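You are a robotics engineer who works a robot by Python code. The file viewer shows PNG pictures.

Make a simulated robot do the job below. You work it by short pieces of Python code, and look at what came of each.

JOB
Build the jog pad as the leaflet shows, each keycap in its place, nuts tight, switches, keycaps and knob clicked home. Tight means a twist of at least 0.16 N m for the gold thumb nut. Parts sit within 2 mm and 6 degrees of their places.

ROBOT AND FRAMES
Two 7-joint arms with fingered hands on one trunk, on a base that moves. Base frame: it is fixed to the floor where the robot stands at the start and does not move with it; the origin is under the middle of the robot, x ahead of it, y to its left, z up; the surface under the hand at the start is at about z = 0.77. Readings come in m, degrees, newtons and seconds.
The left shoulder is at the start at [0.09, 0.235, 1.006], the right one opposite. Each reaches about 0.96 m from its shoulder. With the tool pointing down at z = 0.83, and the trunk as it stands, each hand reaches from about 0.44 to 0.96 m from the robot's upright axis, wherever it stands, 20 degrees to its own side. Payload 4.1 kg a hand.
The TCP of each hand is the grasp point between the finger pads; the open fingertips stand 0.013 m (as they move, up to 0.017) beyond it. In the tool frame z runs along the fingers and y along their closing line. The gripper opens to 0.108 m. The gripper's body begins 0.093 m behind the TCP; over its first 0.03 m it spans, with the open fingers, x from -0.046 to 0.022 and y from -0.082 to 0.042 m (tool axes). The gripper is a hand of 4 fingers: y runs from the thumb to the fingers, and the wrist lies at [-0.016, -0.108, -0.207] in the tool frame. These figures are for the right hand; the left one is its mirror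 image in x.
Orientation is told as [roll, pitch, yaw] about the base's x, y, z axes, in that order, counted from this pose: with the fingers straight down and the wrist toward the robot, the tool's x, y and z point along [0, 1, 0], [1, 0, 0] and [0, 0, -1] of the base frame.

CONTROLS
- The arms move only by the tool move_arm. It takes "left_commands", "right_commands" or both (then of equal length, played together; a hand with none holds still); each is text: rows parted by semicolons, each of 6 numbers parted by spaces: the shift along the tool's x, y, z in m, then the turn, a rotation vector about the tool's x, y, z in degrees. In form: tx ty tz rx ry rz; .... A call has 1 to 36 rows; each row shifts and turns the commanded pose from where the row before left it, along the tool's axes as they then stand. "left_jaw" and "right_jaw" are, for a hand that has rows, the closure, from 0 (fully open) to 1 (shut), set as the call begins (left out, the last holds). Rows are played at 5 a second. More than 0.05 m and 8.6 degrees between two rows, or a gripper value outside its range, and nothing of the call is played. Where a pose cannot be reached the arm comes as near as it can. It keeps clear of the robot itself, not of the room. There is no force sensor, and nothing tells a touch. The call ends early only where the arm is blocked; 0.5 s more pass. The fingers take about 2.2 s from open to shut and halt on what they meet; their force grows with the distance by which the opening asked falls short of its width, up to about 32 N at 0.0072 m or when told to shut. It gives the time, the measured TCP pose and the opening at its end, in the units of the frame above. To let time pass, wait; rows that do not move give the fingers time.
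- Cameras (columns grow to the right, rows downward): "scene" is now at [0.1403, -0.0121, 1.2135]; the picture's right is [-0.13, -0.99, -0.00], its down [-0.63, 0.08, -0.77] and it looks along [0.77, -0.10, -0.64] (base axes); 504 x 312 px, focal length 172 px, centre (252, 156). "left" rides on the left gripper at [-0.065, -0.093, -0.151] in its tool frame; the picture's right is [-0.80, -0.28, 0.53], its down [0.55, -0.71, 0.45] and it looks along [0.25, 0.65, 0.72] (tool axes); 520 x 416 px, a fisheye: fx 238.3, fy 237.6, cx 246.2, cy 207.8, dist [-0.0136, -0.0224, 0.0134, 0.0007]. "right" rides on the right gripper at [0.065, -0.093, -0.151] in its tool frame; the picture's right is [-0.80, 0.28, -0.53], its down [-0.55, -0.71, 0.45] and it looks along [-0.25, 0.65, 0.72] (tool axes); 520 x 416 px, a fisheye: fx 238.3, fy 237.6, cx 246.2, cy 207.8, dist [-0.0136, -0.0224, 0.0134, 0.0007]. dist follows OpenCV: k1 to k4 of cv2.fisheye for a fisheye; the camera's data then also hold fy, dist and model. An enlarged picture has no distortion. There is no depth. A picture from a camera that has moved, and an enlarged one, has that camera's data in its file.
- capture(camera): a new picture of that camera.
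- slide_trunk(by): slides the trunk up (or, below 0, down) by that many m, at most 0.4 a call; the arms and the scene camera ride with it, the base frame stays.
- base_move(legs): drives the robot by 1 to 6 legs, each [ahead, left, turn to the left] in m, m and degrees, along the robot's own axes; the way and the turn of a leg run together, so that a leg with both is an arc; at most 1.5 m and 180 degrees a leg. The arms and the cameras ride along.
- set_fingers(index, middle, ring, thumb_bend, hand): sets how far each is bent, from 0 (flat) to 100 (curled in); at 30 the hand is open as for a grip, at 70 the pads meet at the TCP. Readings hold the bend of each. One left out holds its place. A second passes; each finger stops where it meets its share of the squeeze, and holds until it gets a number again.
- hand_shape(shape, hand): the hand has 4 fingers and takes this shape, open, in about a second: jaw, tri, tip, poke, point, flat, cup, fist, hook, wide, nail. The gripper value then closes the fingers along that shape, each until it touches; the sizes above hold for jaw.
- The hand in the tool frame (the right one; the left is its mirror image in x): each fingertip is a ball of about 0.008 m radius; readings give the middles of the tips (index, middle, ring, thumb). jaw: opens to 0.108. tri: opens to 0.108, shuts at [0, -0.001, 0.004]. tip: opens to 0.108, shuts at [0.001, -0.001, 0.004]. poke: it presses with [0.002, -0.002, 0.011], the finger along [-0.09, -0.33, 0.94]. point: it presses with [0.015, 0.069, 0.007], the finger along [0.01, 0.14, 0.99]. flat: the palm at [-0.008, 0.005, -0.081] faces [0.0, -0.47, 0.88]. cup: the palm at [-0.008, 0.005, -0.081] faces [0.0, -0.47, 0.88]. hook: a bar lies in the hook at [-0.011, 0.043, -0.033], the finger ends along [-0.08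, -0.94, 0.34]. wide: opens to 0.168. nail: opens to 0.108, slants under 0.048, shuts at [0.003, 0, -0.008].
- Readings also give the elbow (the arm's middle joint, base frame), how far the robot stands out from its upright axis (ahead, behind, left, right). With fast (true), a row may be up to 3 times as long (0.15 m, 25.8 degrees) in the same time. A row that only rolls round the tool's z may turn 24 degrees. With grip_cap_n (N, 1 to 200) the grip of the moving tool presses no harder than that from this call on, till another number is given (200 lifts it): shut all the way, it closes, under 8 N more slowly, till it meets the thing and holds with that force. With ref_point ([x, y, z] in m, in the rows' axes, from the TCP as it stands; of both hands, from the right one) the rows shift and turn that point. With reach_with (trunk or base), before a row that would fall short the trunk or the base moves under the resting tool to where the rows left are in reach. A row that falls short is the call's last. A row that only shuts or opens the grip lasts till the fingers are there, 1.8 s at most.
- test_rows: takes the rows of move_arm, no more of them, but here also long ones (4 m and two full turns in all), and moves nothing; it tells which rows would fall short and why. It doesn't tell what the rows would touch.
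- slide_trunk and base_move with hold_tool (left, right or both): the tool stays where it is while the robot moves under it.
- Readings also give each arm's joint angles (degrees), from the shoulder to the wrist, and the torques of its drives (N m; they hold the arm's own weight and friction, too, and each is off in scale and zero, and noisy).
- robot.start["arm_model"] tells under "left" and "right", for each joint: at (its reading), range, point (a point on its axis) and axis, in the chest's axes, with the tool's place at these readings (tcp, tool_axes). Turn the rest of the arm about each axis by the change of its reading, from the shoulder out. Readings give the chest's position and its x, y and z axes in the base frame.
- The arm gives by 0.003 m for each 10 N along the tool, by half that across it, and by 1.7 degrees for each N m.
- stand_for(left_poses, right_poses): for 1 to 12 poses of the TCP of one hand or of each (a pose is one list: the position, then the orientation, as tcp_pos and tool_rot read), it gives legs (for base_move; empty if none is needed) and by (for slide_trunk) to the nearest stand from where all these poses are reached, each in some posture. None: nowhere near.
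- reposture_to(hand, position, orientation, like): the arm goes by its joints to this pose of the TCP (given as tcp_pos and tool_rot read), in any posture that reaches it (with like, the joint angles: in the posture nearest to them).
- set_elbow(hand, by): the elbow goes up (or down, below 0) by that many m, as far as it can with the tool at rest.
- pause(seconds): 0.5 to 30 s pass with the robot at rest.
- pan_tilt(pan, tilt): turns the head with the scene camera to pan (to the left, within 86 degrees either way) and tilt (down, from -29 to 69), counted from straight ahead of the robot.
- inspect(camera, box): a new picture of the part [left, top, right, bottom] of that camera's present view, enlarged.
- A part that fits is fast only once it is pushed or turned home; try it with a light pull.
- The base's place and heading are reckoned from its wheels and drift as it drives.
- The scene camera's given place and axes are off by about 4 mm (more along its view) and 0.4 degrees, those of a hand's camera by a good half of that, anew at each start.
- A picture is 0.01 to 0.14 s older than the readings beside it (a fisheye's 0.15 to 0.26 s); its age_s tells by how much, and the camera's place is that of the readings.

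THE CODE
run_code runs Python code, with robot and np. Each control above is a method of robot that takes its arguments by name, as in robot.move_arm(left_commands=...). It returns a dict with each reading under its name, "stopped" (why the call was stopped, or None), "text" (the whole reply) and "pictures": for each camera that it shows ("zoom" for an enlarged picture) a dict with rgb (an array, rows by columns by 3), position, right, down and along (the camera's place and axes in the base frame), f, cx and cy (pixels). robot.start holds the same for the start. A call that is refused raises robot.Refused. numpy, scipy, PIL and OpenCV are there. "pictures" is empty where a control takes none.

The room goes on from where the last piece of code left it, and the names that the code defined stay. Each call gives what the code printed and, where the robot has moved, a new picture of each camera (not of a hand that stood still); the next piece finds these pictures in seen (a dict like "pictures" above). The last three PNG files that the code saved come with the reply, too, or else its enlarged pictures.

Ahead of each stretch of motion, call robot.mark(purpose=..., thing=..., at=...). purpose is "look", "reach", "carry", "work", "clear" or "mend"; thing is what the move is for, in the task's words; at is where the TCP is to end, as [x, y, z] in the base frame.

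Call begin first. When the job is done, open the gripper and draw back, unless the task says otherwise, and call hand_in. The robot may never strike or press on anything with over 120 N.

Request:
begin()

```text
The code runs in /workdir/runs/start0.
clock: 0.0
left_tcp_pos: [0.651, 0.1814, 0.9877]
left_tool_rot: [0.1, 0.1, 0.1]
left_width: 0.1074
left_shape: jaw
left_bend: [30.0, 30.0, 30.0, 30.0]
left_fingertips: [[-0.0089, 0.0611, 0.0042], [0.0107, 0.0615, 0.0041], [0.0291, 0.0619, -0.0001], [0.0067, -0.0614, 0.0024]]
left_joint angles: [68.4, 43.1, -26.9, 114.9, 54.7, -115.5, 58.8]
left_joint torques: [23.93, 6.5, 6.23, 1.6, -1.03, 0.68, 0.24]
left_elbow: [0.4291, 0.4119, 0.9547]
right_tcp_pos: [0.4861, -0.3837, 1.0118]
right_tool_rot: [0.1, 0.1, 0.1]
right_width: 0.1079
right_shape: jaw
right_bend: [30.0, 30.0, 30.0, 30.0]
right_fingertips: [[0.0091, 0.0608, 0.0044], [-0.0101, 0.0621, 0.0036], [-0.0275, 0.062, -0.0004], [-0.0069, -0.0615, 0.0024]]
right_joint angles: [38.4, 81.5, 7.9, 134.7, 86.8, -104.0, 54.0]
right_joint torques: [11.74, 14.45, 5.76, -2.91, -1.17, 0.51, 0.08]
right_elbow: [0.211, -0.6001, 0.9997]
trunk travel left (down, up): [-0.5, 0.44]
robot x, y, heading: [-0.0018, 0.0016, 0.1]
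stands out: [0.733, 0.289, 0.493, 0.682]
chest position: [0.0036, -0.0015, 0.9929]
chest axes: [[1.0, 0.0, -0.0037], [0.0, 1.0, 0.001], [0.0037, -0.001, 1.0]]
head pan, tilt: [-7.3, 39.3]
at 0 s; pictures: scene, right, left
```

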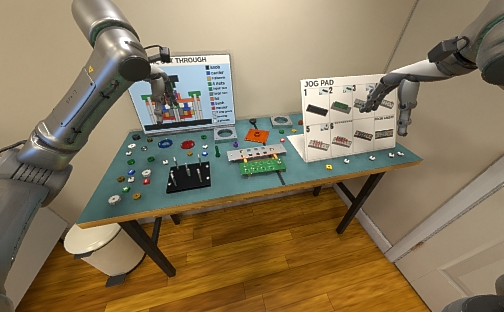

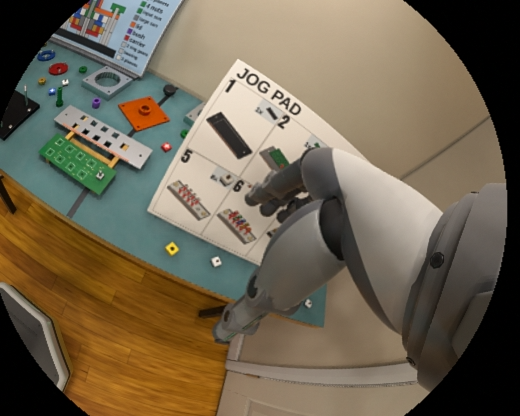

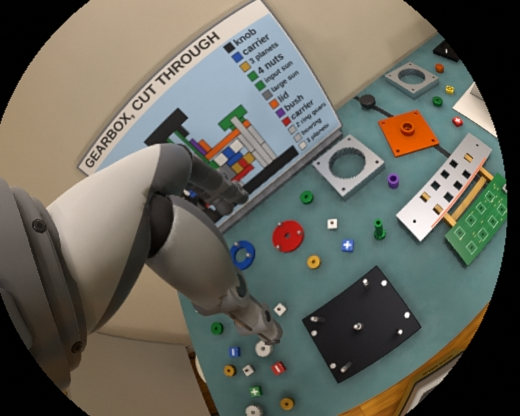

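```python
from PIL import Image
import cv2, json
print(robot.start.keys())
for k,v in robot.start['pictures'].items():
    print(k,{a:(b if a!='rgb' else b.shape) for a,b in v.items()})
print(json.dumps(robot.start['arm_model'])[:4000])
def save(img,name,s=1):
    im=Image.fromarray(img)
    if s!=1: im=im.resize((int(im.width*s),int(im.height*s)),Image.LANCZOS)
    im.save(name)
r=robot.inspect(camera='scene',box=[295,70,405,170])
print(r['text'])
z=r['pictures']['zoom'];print({a:(b if a!='rgb' else b.shape) for a,b in z.items()})
save(z['rgb'],'a.png')
r=robot.inspect(camera='right',box=[140,50,330,270]);save(r['pictures']['zoom']['rgb'],'b.png')
r=robot.inspect(camera='scene',box=[200,110,320,190]);save(r['pictures']['zoom']['rgb'],'c.png')
```

```text
dict_keys(['stopped', 'text', 'clock', 'left_tcp_pos', 'left_tool_rot', 'left_width', 'left_shape', 'left_bend', 'left_fingertips', 'left_joint angles', 'left_joint torques', 'left_elbow', 'right_tcp_pos', 'right_tool_rot', 'right_width', 'right_shape', 'right_bend', 'right_fingertips', 'right_joint angles', 'right_joint torques', 'right_elbow', 'trunk travel left (down, up)', 'robot x, y, heading', 'stands out', 'chest position', 'chest axes', 'head pan, tilt', 'pictures', 'arm_model'])
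scene {'position': array([ 0.1403, -0.0121,  1.2135]), 'right': array([-1.269e-01, -9.919e-01, -5.000e-04]), 'down': array([-0.6307,  0.081 , -0.7718]), 'along': array([ 0.7656, -0.0976, -0.6359]), 'f': 172.0, 'cx': 252.0, 'cy': 156.0, 'age_s': 0.038, 'rgb': (312, 504, 3)}
right {'position': array([ 0.3925, -0.3188,  1.1628]), 'right': array([ 0.2852, -0.7974,  0.5318]), 'down': array([-0.706, -0.55 , -0.446]), 'along': array([ 0.6482, -0.2483, -0.7199]), 'f': 238.3, 'cx': 246.2, 'cy': 207.8, 'fy': 237.6, 'dist': array([-0.0136, -0.0224,  0.0134,  0.0007]), 'model': 'fisheye', 'age_s': 0.178, 'rgb': (416, 520, 3)}
left {'position': array([0.5578, 0.1159, 1.1388]), 'right': array([-0.2833, -0.7959, -0.5351]), 'down': array([-0.7054,  0.5509, -0.4461]), 'along': array([ 0.6497,  0.2511, -0.7175]), 'f': 238.3, 'cx': 246.2, 'cy': 207.8, 'fy': 237.6, 'dist': array([-0.0136, -0.0224,  0.0134,  0.0007]), 'model': 'fisheye', 'age_s': 0.182, 'rgb': (416, 520, 3)}
{"left": {"at": [68.4, 43.07, -26.88, 114.88, 54.67, -115.51, 58.8], "range": [[-66.0, 170.0], [-23.0, 147.0], [-147.0, 147.0], [2.0, 144.0], [-164.0, 164.0], [-115.0, 115.0], [-172.0, 172.0]], "point": [[0.0663, 0.1666, 0.0004], [0.0865, 0.2361, 0.0135], [0.1826, 0.2953, -0.0077], [0.4231, 0.4139, -0.0381], [0.4654, 0.339, 0.0308], [0.5345, 0.1996, 0.2053], [0.5678, 0.1996, 0.1616]], "axis": [[0.0011, -0.9556, -0.2946], [0.3648, -0.2739, 0.8899], [-0.8372, -0.5147, 0.1848], [0.1984, -0.6008, -0.7744], [-0.1101, 0.7715, -0.6267], [-0.6798, -0.5184, -0.5188], [-0.607, 0.0007, 0.7947]], "slides": [false, false, false, false, false, false, false], "tcp": [0.644, 0.1833, -0.0009], "tool_axes": [[0.0, 1.0, -0.0009], [1.0, 0.0, 0.0065], [0.0065, -0.0009, -1.0]]}, "right": {"at": [38.38, 81.51, 7.88, 134.68, 86.77, -104.0, 54.02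], "range": [[-66.0, 170.0], [-23.0, 147.0], [-147.0, 147.0], [2.0, 144.0], [-164.0, 164.0], [-115.0, 115.0], [-172.0, 172.0]], "point": [[0.0663, -0.1647, 0.0007], [0.0798, -0.2369, 0.0053], [0.1107, -0.3473, -0.0011], [0.2049, -0.6002, 0.0059], [0.2587, -0.5353, 0.0769], [0.3694, -0.3972, 0.2296], [0.4028, -0.3972, 0.1859]], "axis": [[-0.0011, -0.9551, 0.2964], [-0.7817, -0.1841, -0.5959], [0.2692, -0.9614, -0.0562], [-0.6645, -0.2277, 0.7118], [0.3063, 0.7858, 0.5374], [0.6431, -0.587, 0.4917], [0.6069, -0.0009, -0.7948]], "slides": [false, false, false, false, false, false, false], "tcp": [0.4789, -0.3812, 0.0233], "tool_axes": [[0.0001, 1.0, -0.001], [1.0, -0.0001, 0.0064], [0.0064, -0.001, -1.0]]}}
3.12 times; it has an f, cx and cy of its own
{'position': array([ 0.1403, -0.0121,  1.2135]), 'right': array([-1.269e-01, -9.919e-01, -5.000e-04]), 'down': array([-0.6307,  0.081 , -0.7718]), 'along': array([ 0.7656, -0.0976, -0.6359]), 'f': 536.8, 'cx': -53.8, 'cy': 268.3, 'age_s': 0.038, 'rgb': (312, 504, 3)}
at 0 s; pictures: a.png, b.png, c.png
```

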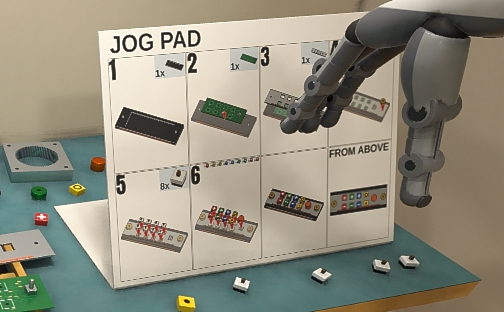

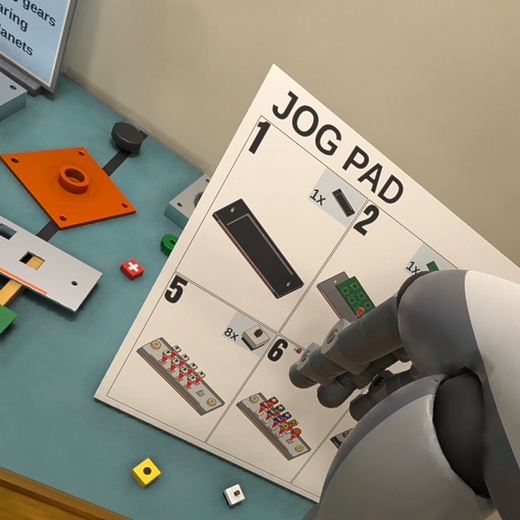

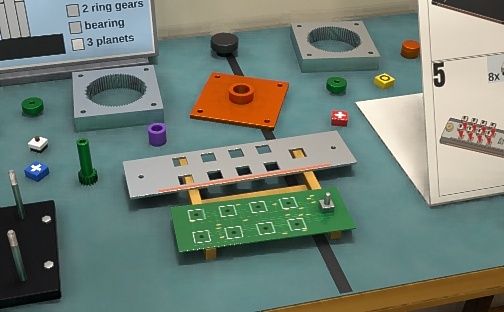

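```python
def zoom(cam,cx,cy,k=6):
    if cam=='scene': w,h=504/k,312/k
    else: w=h=520/k/1.0
    r=robot.inspect(camera=cam,box=[int(cx-w/2),int(cy-h/2),int(cx+w/2),int(cy+h/2)])
    return r['pictures']['zoom']
def tile(imgs,cols,name,s=1):
    h=max(i.shape[0] for i in imgs); w=max(i.shape[1] for i in imgs)
    rows=(len(imgs)+cols-1)//cols
    T=np.zeros((rows*h,cols*w,3),np.uint8)
    for n,i in enumerate(imgs):
        T[(n//cols)*h:(n//cols)*h+i.shape[0],(n%cols)*w:(n%cols)*w+i.shape[1]]=i
    save(T,name,s)
zs=[zoom('scene',x,y)['rgb'] for x,y in [(335,105),(385,105),(335,140),(385,140)]]
tile(zs,2,'a.png',1.5)
```

```text
at 0 s; pictures: a.png
```

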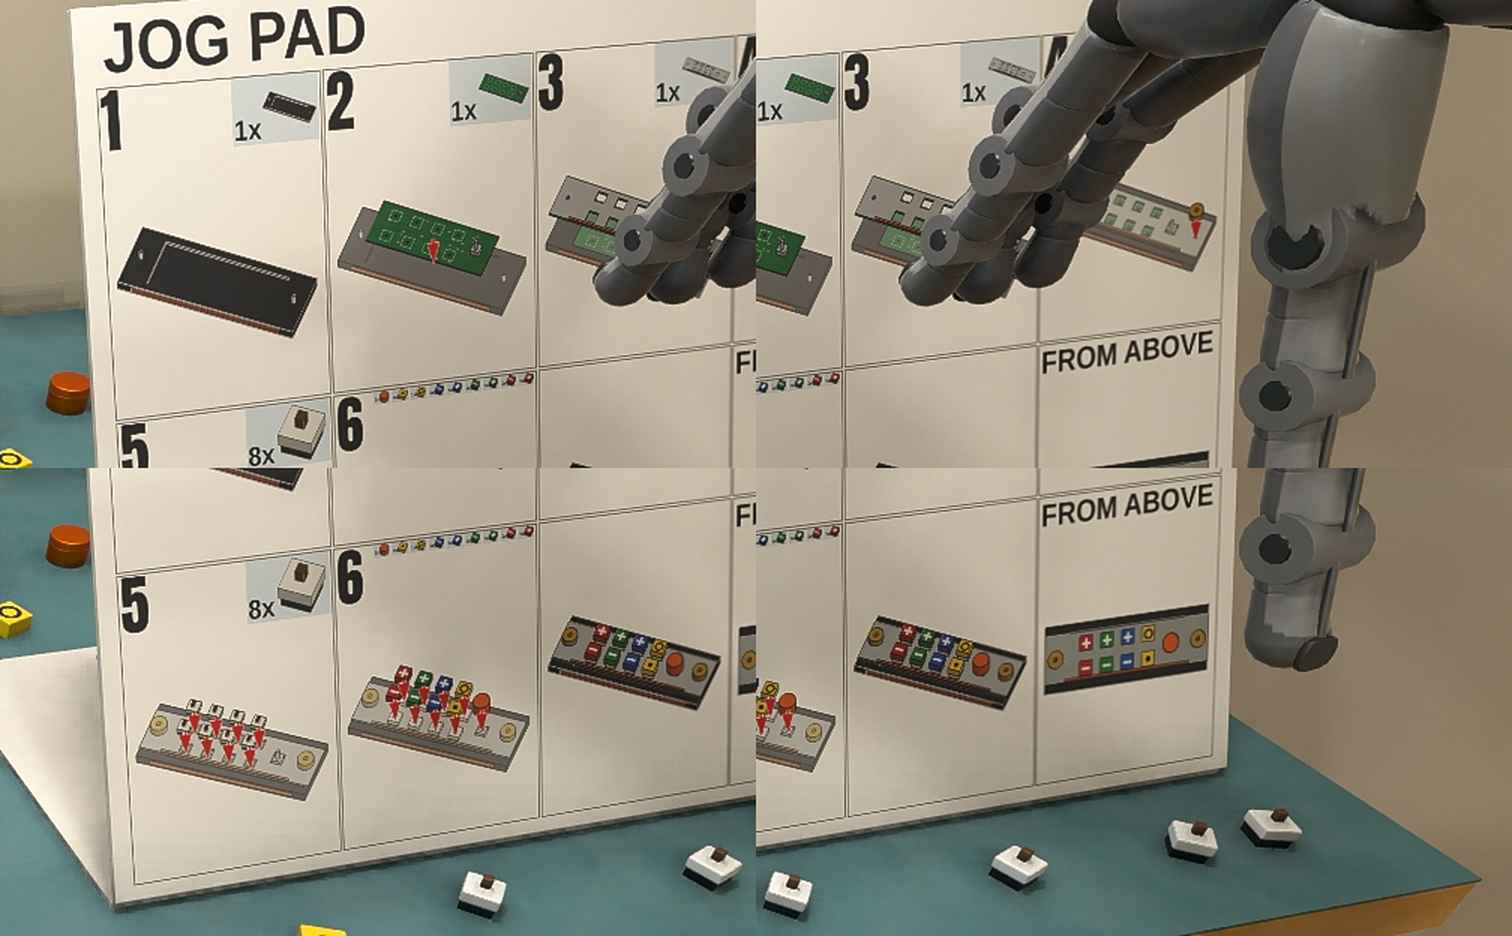

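```python
zs=[zoom('scene',x,y)['rgb'] for y in (130,182) for x in (130,214,298)]
tile(zs,3,'a.png',1.25)
zs=[zoom('left',x,y,4)['rgb'] for x,y in [(440,90),(440,200),(330,220),(260,350)]]
tile(zs,2,'b.png',1.25)
zs=[zoom('right',x,y,4)['rgb'] for x,y in [(70,90),(150,120),(80,170),(200,260)]]
tile(zs,2,'c.png',1.25)
```

```text
at 0 s; pictures: a.png, b.png, c.png
```

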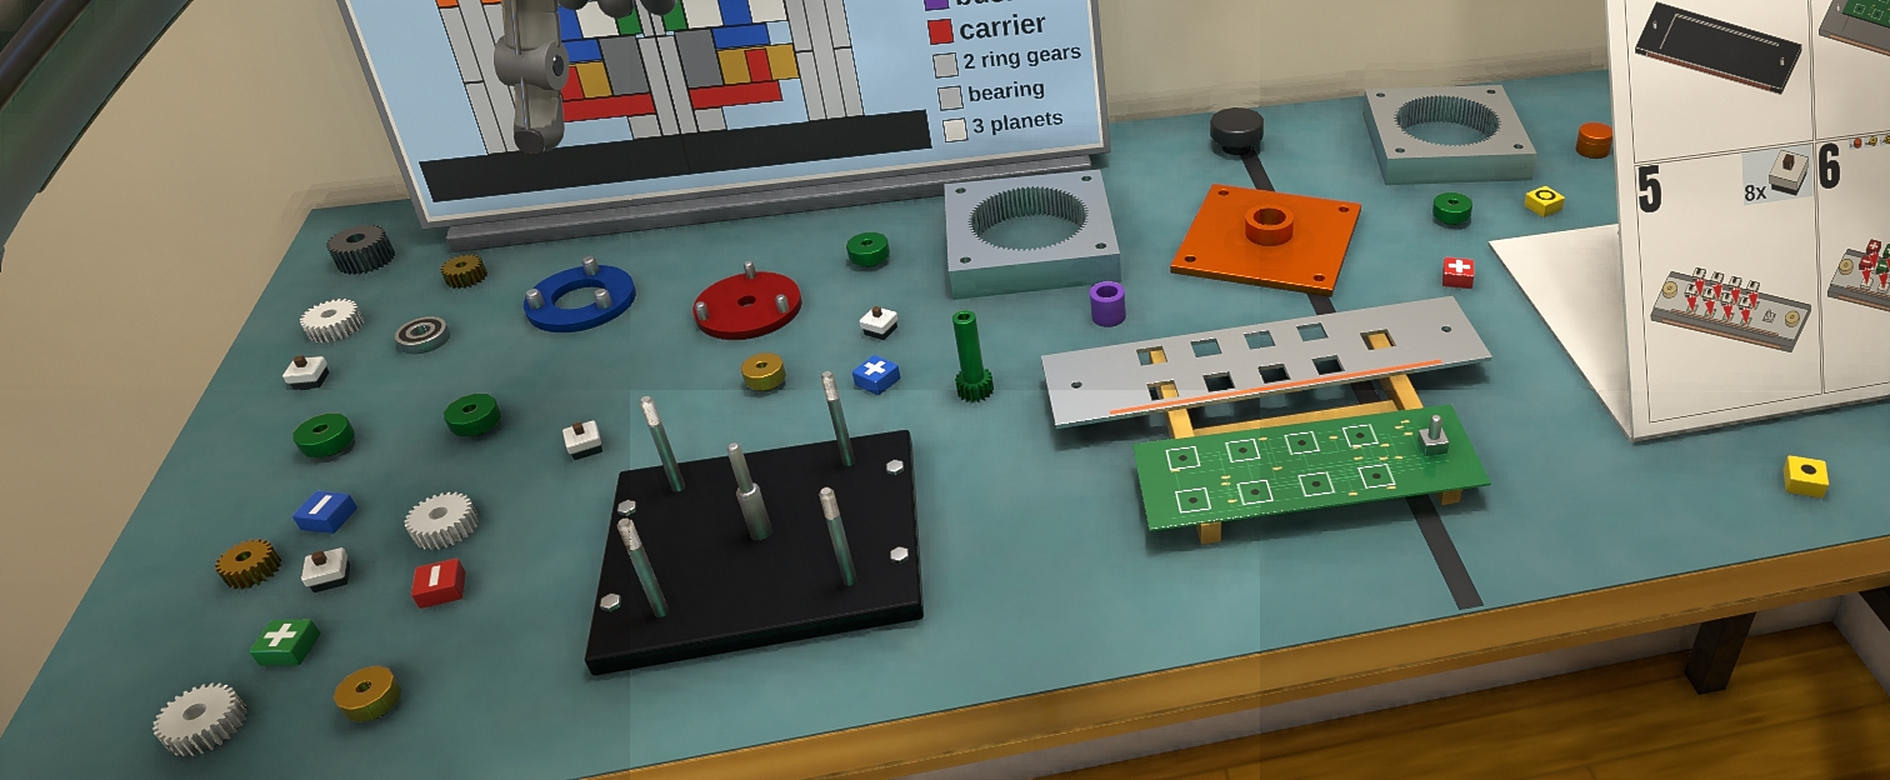

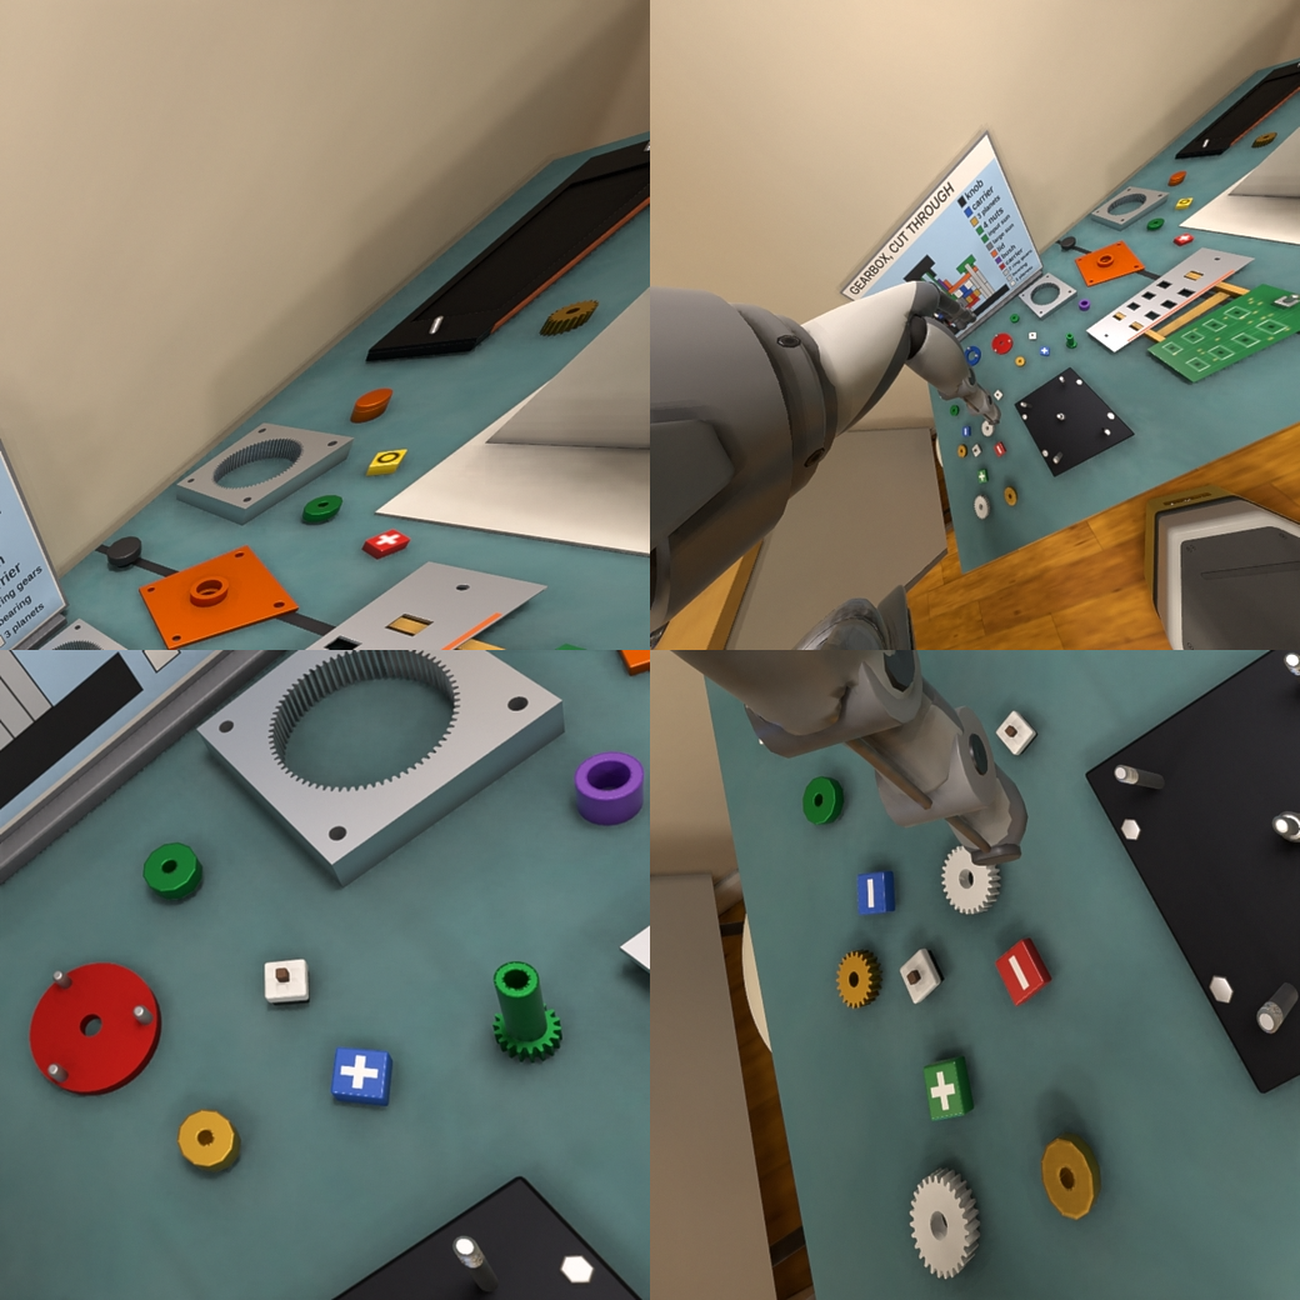

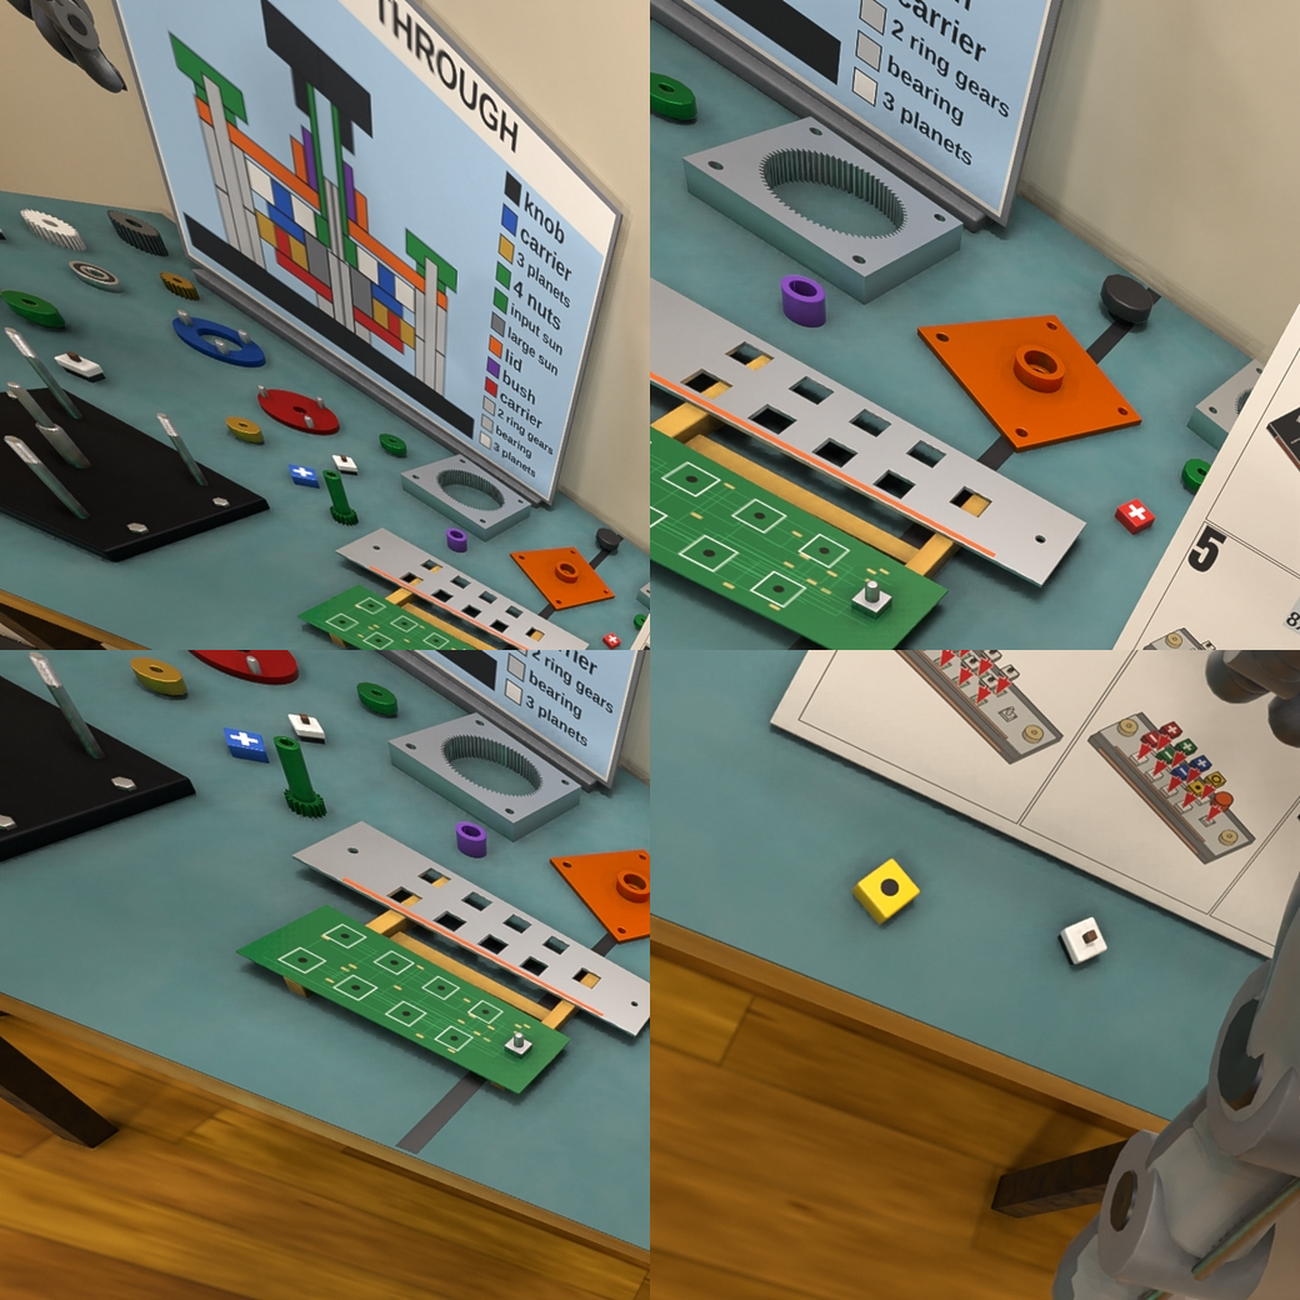

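```python
np.set_printoptions(precision=4,suppress=True,linewidth=150)
from scipy.spatial.transform import Rotation as Rot
def ray(p,u,v):
    if p.get('model')=='fisheye':
        K=np.array([[p['f'],0,p['cx']],[0,p['fy'],p['cy']],[0,0,1.]])
        x=(u-p['cx'])/p['f'];y=(v-p['cy'])/p['fy'];td=np.hypot(x,y);t=td;k=p['dist']
        for _ in range(20): t=td/(1+k[0]*t**2+k[1]*t**4+k[2]*t**6+k[3]*t**8)
        s=np.sin(t)/max(td,1e-9); d=np.array([x*s,y*s,np.cos(t)])
    else: d=np.array([(u-p['cx'])/p['f'],(v-p['cy'])/p['f'],1.])
    w=d[0]*np.array(p['right'])+d[1]*np.array(p['down'])+d[2]*np.array(p['along'])
    return np.array(p['position']),w/np.linalg.norm(w)
def onz(p,u,v,z):
    o,d=ray(p,u,v); return o+d*(z-o[2])/d[2]
def proj(p,X):
    X=np.atleast_2d(X)-np.array(p['position'])
    c=np.stack([X@np.array(p['right']),X@np.array(p['down']),X@np.array(p['along'])],1)
    if p.get('model')=='fisheye':
        r=np.hypot(c[:,0],c[:,1]);t=np.arctan2(r,c[:,2]);k=p['dist']
        td=t*(1+k[0]*t**2+k[1]*t**4+k[2]*t**6+k[3]*t**8)
        return np.stack([p['cx']+p['f']*td*c[:,0]/r,p['cy']+p['fy']*td*c[:,1]/r],1)
    return np.stack([p['cx']+p['f']*c[:,0]/c[:,2],p['cy']+p['f']*c[:,1]/c[:,2]],1)
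def tri(rays):
    A=np.zeros((3,3));b=np.zeros(3)
    for o,d in rays:
        M=np.eye(3)-np.outer(d,d);A+=M;b+=M@o
    X=np.linalg.solve(A,b)
    return X,[np.linalg.norm((np.eye(3)-np.outer(d,d))@(X-o)) for o,d in rays]
S0=robot.start['pictures']['scene'];L0=robot.start['pictures']['left'];R0=robot.start['pictures']['right']
# mosaic coordinates -> scene px
def m2s(x,y): return 88+x/7.5,104+y/7.5
for n,(x,y) in dict(swA=(305,371),swB=(581,438),swC=(325,568),swD=(878,322),bluep=(876,372),bluem=(325,510),redm=(438,580),greenp=(284,640),nut1=(763,370),nut2=(366,690),redp=(1458,268),yring=(1544,198),knob=(1595,135),ydot=(1806,472)).items():
    print(n,onz(S0,*m2s(x,y),0.777))
for n,(x,y) in dict(tabFL=(0,765),tabBL=(312,208),tabF1=(580,780),tabF2=(1890,535),tabB=(1600,70),leafBL=(1635,438),leaffoot=(1490,242)).items():
    print(n,onz(S0,*m2s(x,y),0.77))
print(onz(S0,422,158,.77),onz(S0,393,149,.77))
def zoomat(cam,X,half=30,pic=None):
    p=pic or robot.capture(camera=cam)['pictures'][cam]
    u,v=proj(p,X)[0]
    W,H=(504,312) if cam=='scene' else (520,416)
    hw=half*(504/312 if cam=='scene' else 1)
    b=[int(round(max(0,u-hw))),int(round(max(0,v-half))),int(round(min(W,u+hw))),int(round(min(H,v+half)))]
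    return robot.inspect(camera=cam,box=b)['pictures']['zoom']
r=robot.inspect(camera='left',box=[410,30,480,100]);z=r['pictures']['zoom'];print(r['text']);save(z['rgb'],'a.png',2)
ZL1=z
print({a:(b if a!='rgb' else b.shape) for a,b in z.items()})
```

```text
swA [0.7458 0.4162 0.777 ]
swB [0.6698 0.2536 0.777 ]
swC [0.5918 0.3464 0.777 ]
swD [0.7517 0.1117 0.777 ]
bluep [0.7055 0.109  0.777 ]
bluem [0.6315 0.3617 0.777 ]
redm [0.5776 0.2928 0.777 ]
greenp [0.5497 0.3468 0.777 ]
nut1 [0.7151 0.17   0.777 ]
nut2 [0.5173 0.3015 0.777 ]
redp [ 0.7627 -0.2296  0.777 ]
yring [ 0.8343 -0.3062  0.777 ]
knob [ 0.9117 -0.3681  0.777 ]
ydot [ 0.5664 -0.3531  0.777 ]
tabFL [0.5031 0.4376 0.77  ]
tabBL [0.936  0.4905 0.77  ]
tabF1 [0.4664 0.2057 0.77  ]
tabF2 [ 0.5267 -0.3777  0.77  ]
tabB [ 1.0238 -0.4133  0.77  ]
leafBL [ 0.6088 -0.283   0.77  ]
leaffoot [ 0.7984 -0.2607  0.77  ]
[ 0.5752 -0.7522  0.77  ] [ 0.6442 -0.6822  0.77  ]
1.42 times; it has an f, cx and cy of its own
{'position': array([0.5578, 0.1159, 1.1388]), 'right': array([-0.2833, -0.7959, -0.5351]), 'down': array([-0.7054,  0.5509, -0.4461]), 'along': array([ 0.6497,  0.2511, -0.7175]), 'f': 339.1, 'cx': -207.3, 'cy': 727.0, 'age_s': 0.182, 'rgb': (520, 520, 3)}
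at 0 s; pictures: a.png
```

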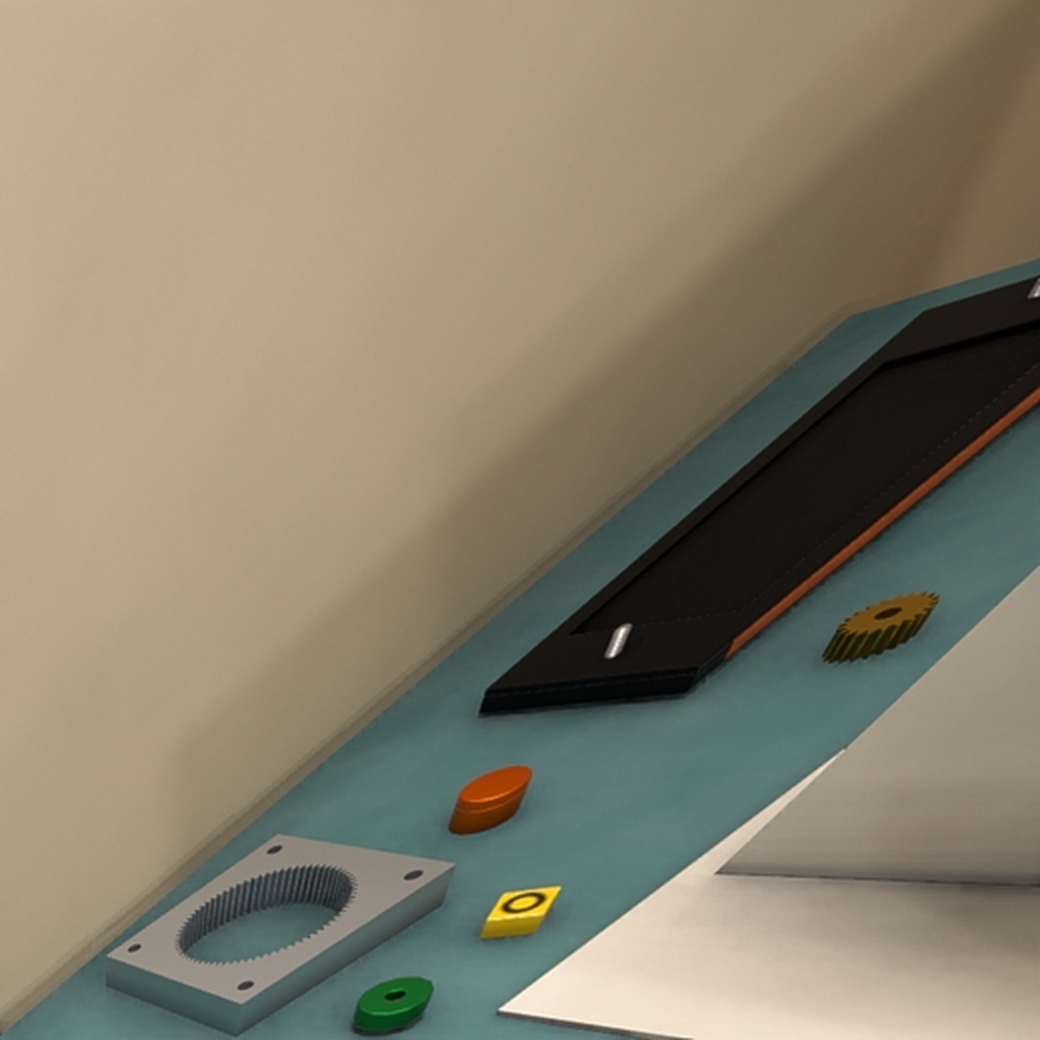

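```python
for n,(x,y,z) in dict(caseBL=(480,714,.77),caseFL=(692,695,.77),stud1=(613,655,.782),stud2=(1033,295,.782),caseBR=(922,312,.782),gear=(885,615,.78),knob=(495,785,.787),yring=(524,900,.78),tabBR=(848,314,.77),foot=(498,1012,.77),leafback=(717,874,.77),foot2=(843,749,.77)).items():
    print(n,onz(ZL1,x/2,y/2,z))
r=robot.inspect(camera='left',box=[440,40,520,130]);z=r['pictures']['zoom'];print(r['text']);save(z['rgb'],'a.png',2);ZL2=z
print({a:(b if a!='rgb' else b.shape) for a,b in z.items()})
# leaflet corners
print('TL',tri([ray(S0,301.5,79.5),ray(R0,238,59)]))
print('BL',tri([ray(S0,*m2s(1635,438)),ray(R0,148,211)]))
print('ydot',tri([ray(S0,*m2s(1806,472)),ray(R0,172,248)]))
```

```text
caseBL [ 0.9696 -0.4353  0.77  ]
caseFL [ 0.8879 -0.4464  0.77  ]
stud1 [ 0.932  -0.4548  0.782 ]
stud2 [ 0.9644 -0.661   0.782 ]
caseBR [ 1.0049 -0.6688  0.782 ]
gear [ 0.8529 -0.4732  0.78  ]
knob [ 0.8992 -0.3648  0.787 ]
yring [ 0.8314 -0.3107  0.78  ]
tabBR [ 1.0583 -0.7093  0.77  ]
foot [ 0.792  -0.2632  0.77  ]
leafback [ 0.792  -0.3487  0.77  ]
foot2 [ 0.8116 -0.4161  0.77  ]
1.30 times; it has an f, cx and cy of its own
{'position': array([0.5578, 0.1159, 1.1388]), 'right': array([-0.2833, -0.7959, -0.5351]), 'down': array([-0.7054,  0.5509, -0.4461]), 'along': array([ 0.6497,  0.2511, -0.7175]), 'f': 309.4, 'cx': -143.8, 'cy': 663.4, 'age_s': 0.182, 'rgb': (520, 520, 3)}
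TL (array([ 0.7424, -0.2623,  1.0379]), [np.float64(0.0009565286300946242), np.float64(0.0009565286300944732)])
BL (array([ 0.6012, -0.2801,  0.7754]), [np.float64(0.0016347626011116226), np.float64(0.0016347626011115914)])
ydot (array([ 0.5634, -0.3521,  0.7789]), [np.float64(0.0011102560491569244), np.float64(0.0011102560491570328)])
at 0 s; pictures: a.png
```

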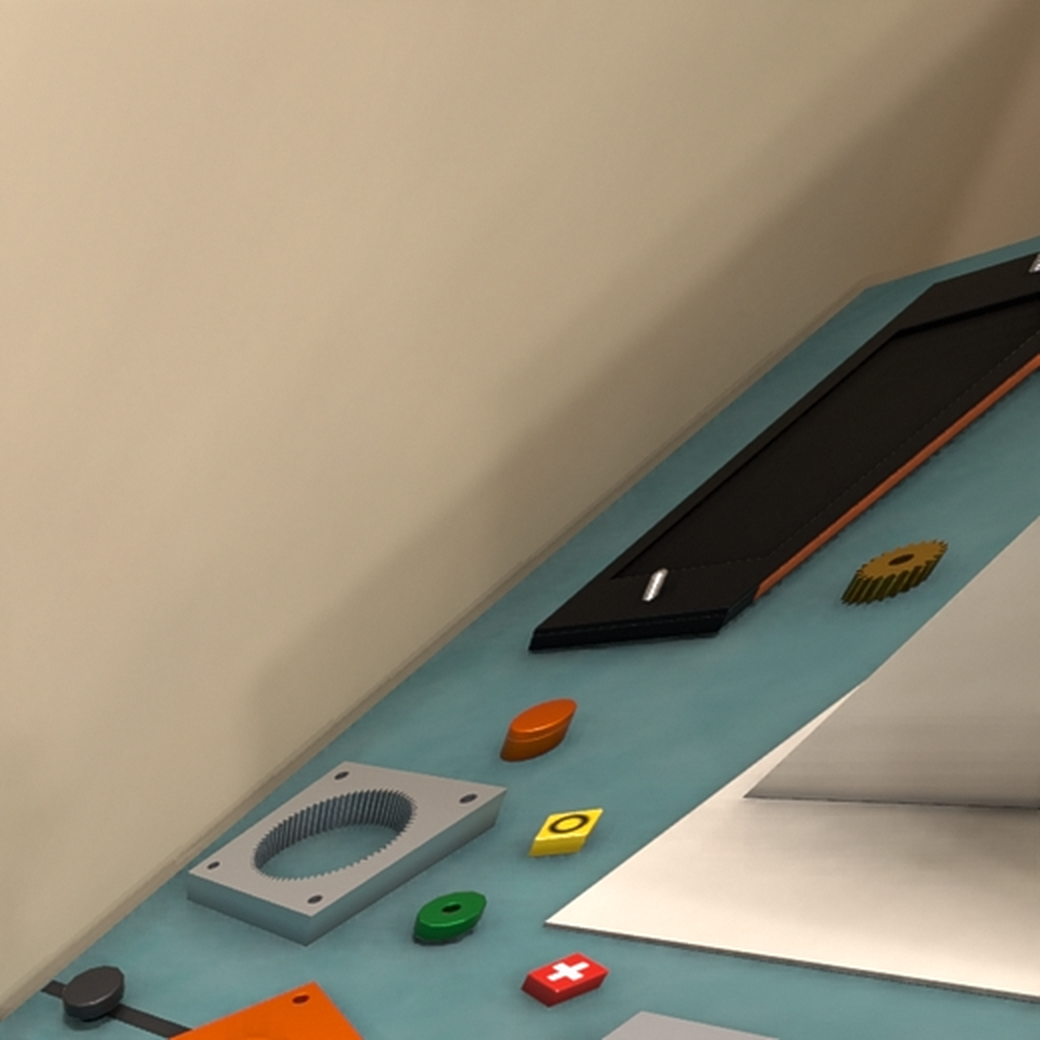

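```python
def scene_mosaic(u0,v0,nx,ny):
    Z=[]
    for j in range(ny):
        for i in range(nx):
            b=[u0+84*i,v0+52*j,u0+84*(i+1),v0+52*(j+1)]
            Z.append(robot.inspect(camera='scene',box=b)['pictures']['zoom'])
    P=dict(Z[0]);h,w=Z[0]['rgb'].shape[:2]
    T=np.zeros((h*ny,w*nx,3),np.uint8)
    for n,z in enumerate(Z): T[(n//nx)*h:(n//nx+1)*h,(n%nx)*w:(n%nx+1)*w]=z['rgb']
    P['rgb']=T
    print([(z['f'],z['cx'],z['cy']) for z in Z[:2]])
    return P
M0=scene_mosaic(70,60,5,4)
def ortho(p,x0,x1,y0,y1,z,res,grid=0.05,name=None):
    xs=np.arange(x1,x0,-res);ys=np.arange(y1,y0,-res)
    X,Y=np.meshgrid(xs,ys,indexing='ij')
    uv=proj(p,np.stack([X.ravel(),Y.ravel(),np.full(X.size,z)],1)).astype(np.float32)
    im=cv2.remap(p['rgb'],uv[:,0].reshape(X.shape),uv[:,1].reshape(X.shape),cv2.INTER_CUBIC)
    if grid:
        for g in np.arange(np.ceil(x0/grid)*grid,x1,grid):
            r=int(round((x1-g)/res));cv2.line(im,(0,r),(12,r),(255,255,0),1);cv2.putText(im,'%.3f'%g,(14,r+4),0,0.4,(255,255,0),1)
            for g2 in np.arange(np.ceil(y0/grid)*grid,y1,grid):
                c=int(round((y1-g2)/res));cv2.drawMarker(im,(c,r),(255,255,0),cv2.MARKER_CROSS,5,1)
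        for g in np.arange(np.ceil(y0/grid)*grid,y1,grid):
            c=int(round((y1-g)/res));cv2.putText(im,'%.3f'%g,(c-20,12),0,0.4,(255,255,0),1)
    if name: save(im,name)
    return im
ortho(M0,0.42,1.1,-0.8,0.55,0.77,0.00075,name='a.png');
r=robot.inspect(camera='left',box=[330,290,480,416]);save(r['pictures']['zoom']['rgb'],'b.png')
print(onz(L0,400,362,0.3),onz(L0,375,385,0.3),onz(R0,60,345,0.3),onz(R0,10,285,.3))
```

```text
[(1032.2, 1092.0, 576.0), (1032.2, 588.0, 576.0)]
[0.4078 0.1264 0.3   ] [0.3742 0.2295 0.3   ] [ 0.2244 -0.2055  0.3   ] [0.2807 0.0545 0.3   ]
at 0 s; pictures: a.png, b.png
```

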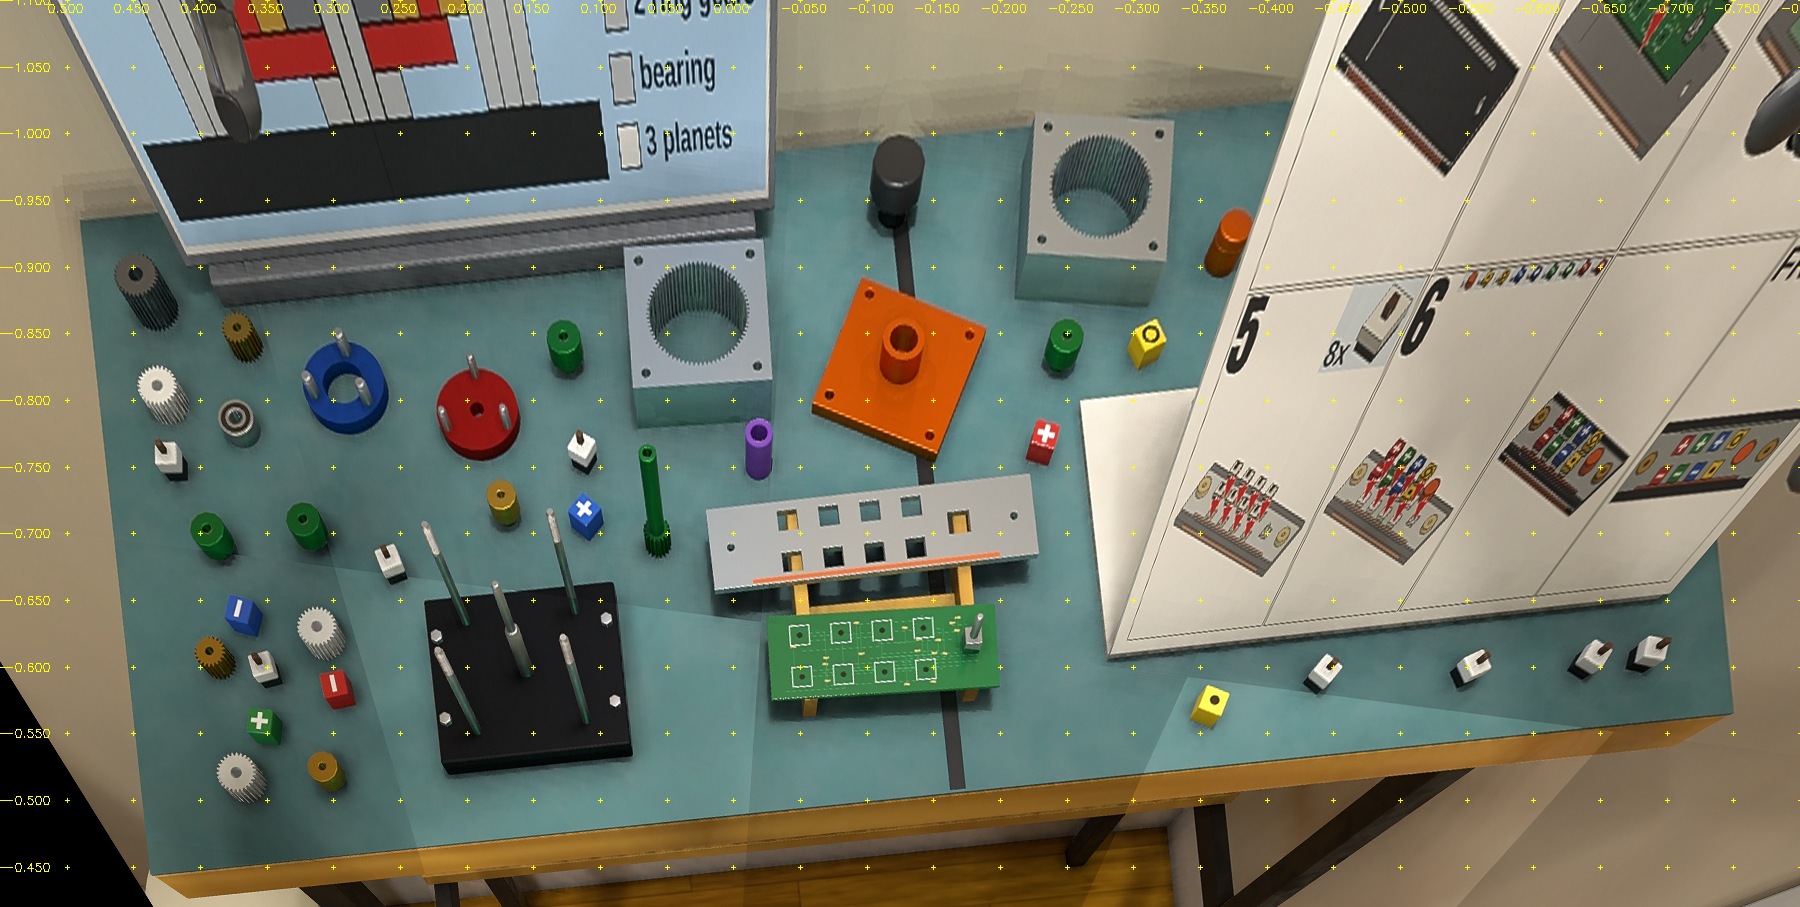

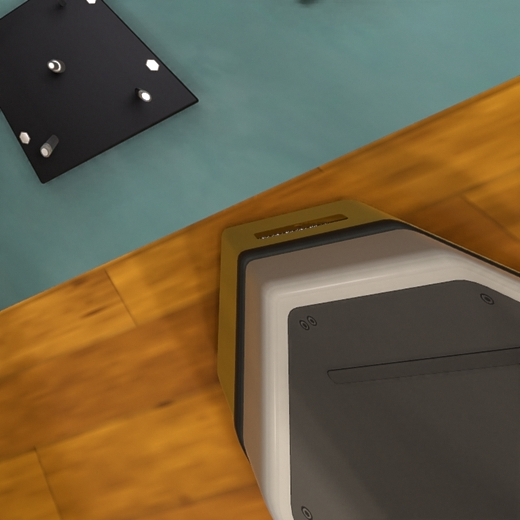

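```python
M1=scene_mosaic(252,0,3,6)
save(M1['rgb'],'a.png',0.8)
M2=scene_mosaic(0,0,3,6)
save(M2['rgb'],'b.png',0.8)
```

```text
[(1032.2, 0.0, 936.0), (1032.2, -504.0, 936.0)]
[(1032.2, 1512.0, 936.0), (1032.2, 1008.0, 936.0)]
at 0 s; pictures: a.png, b.png
```

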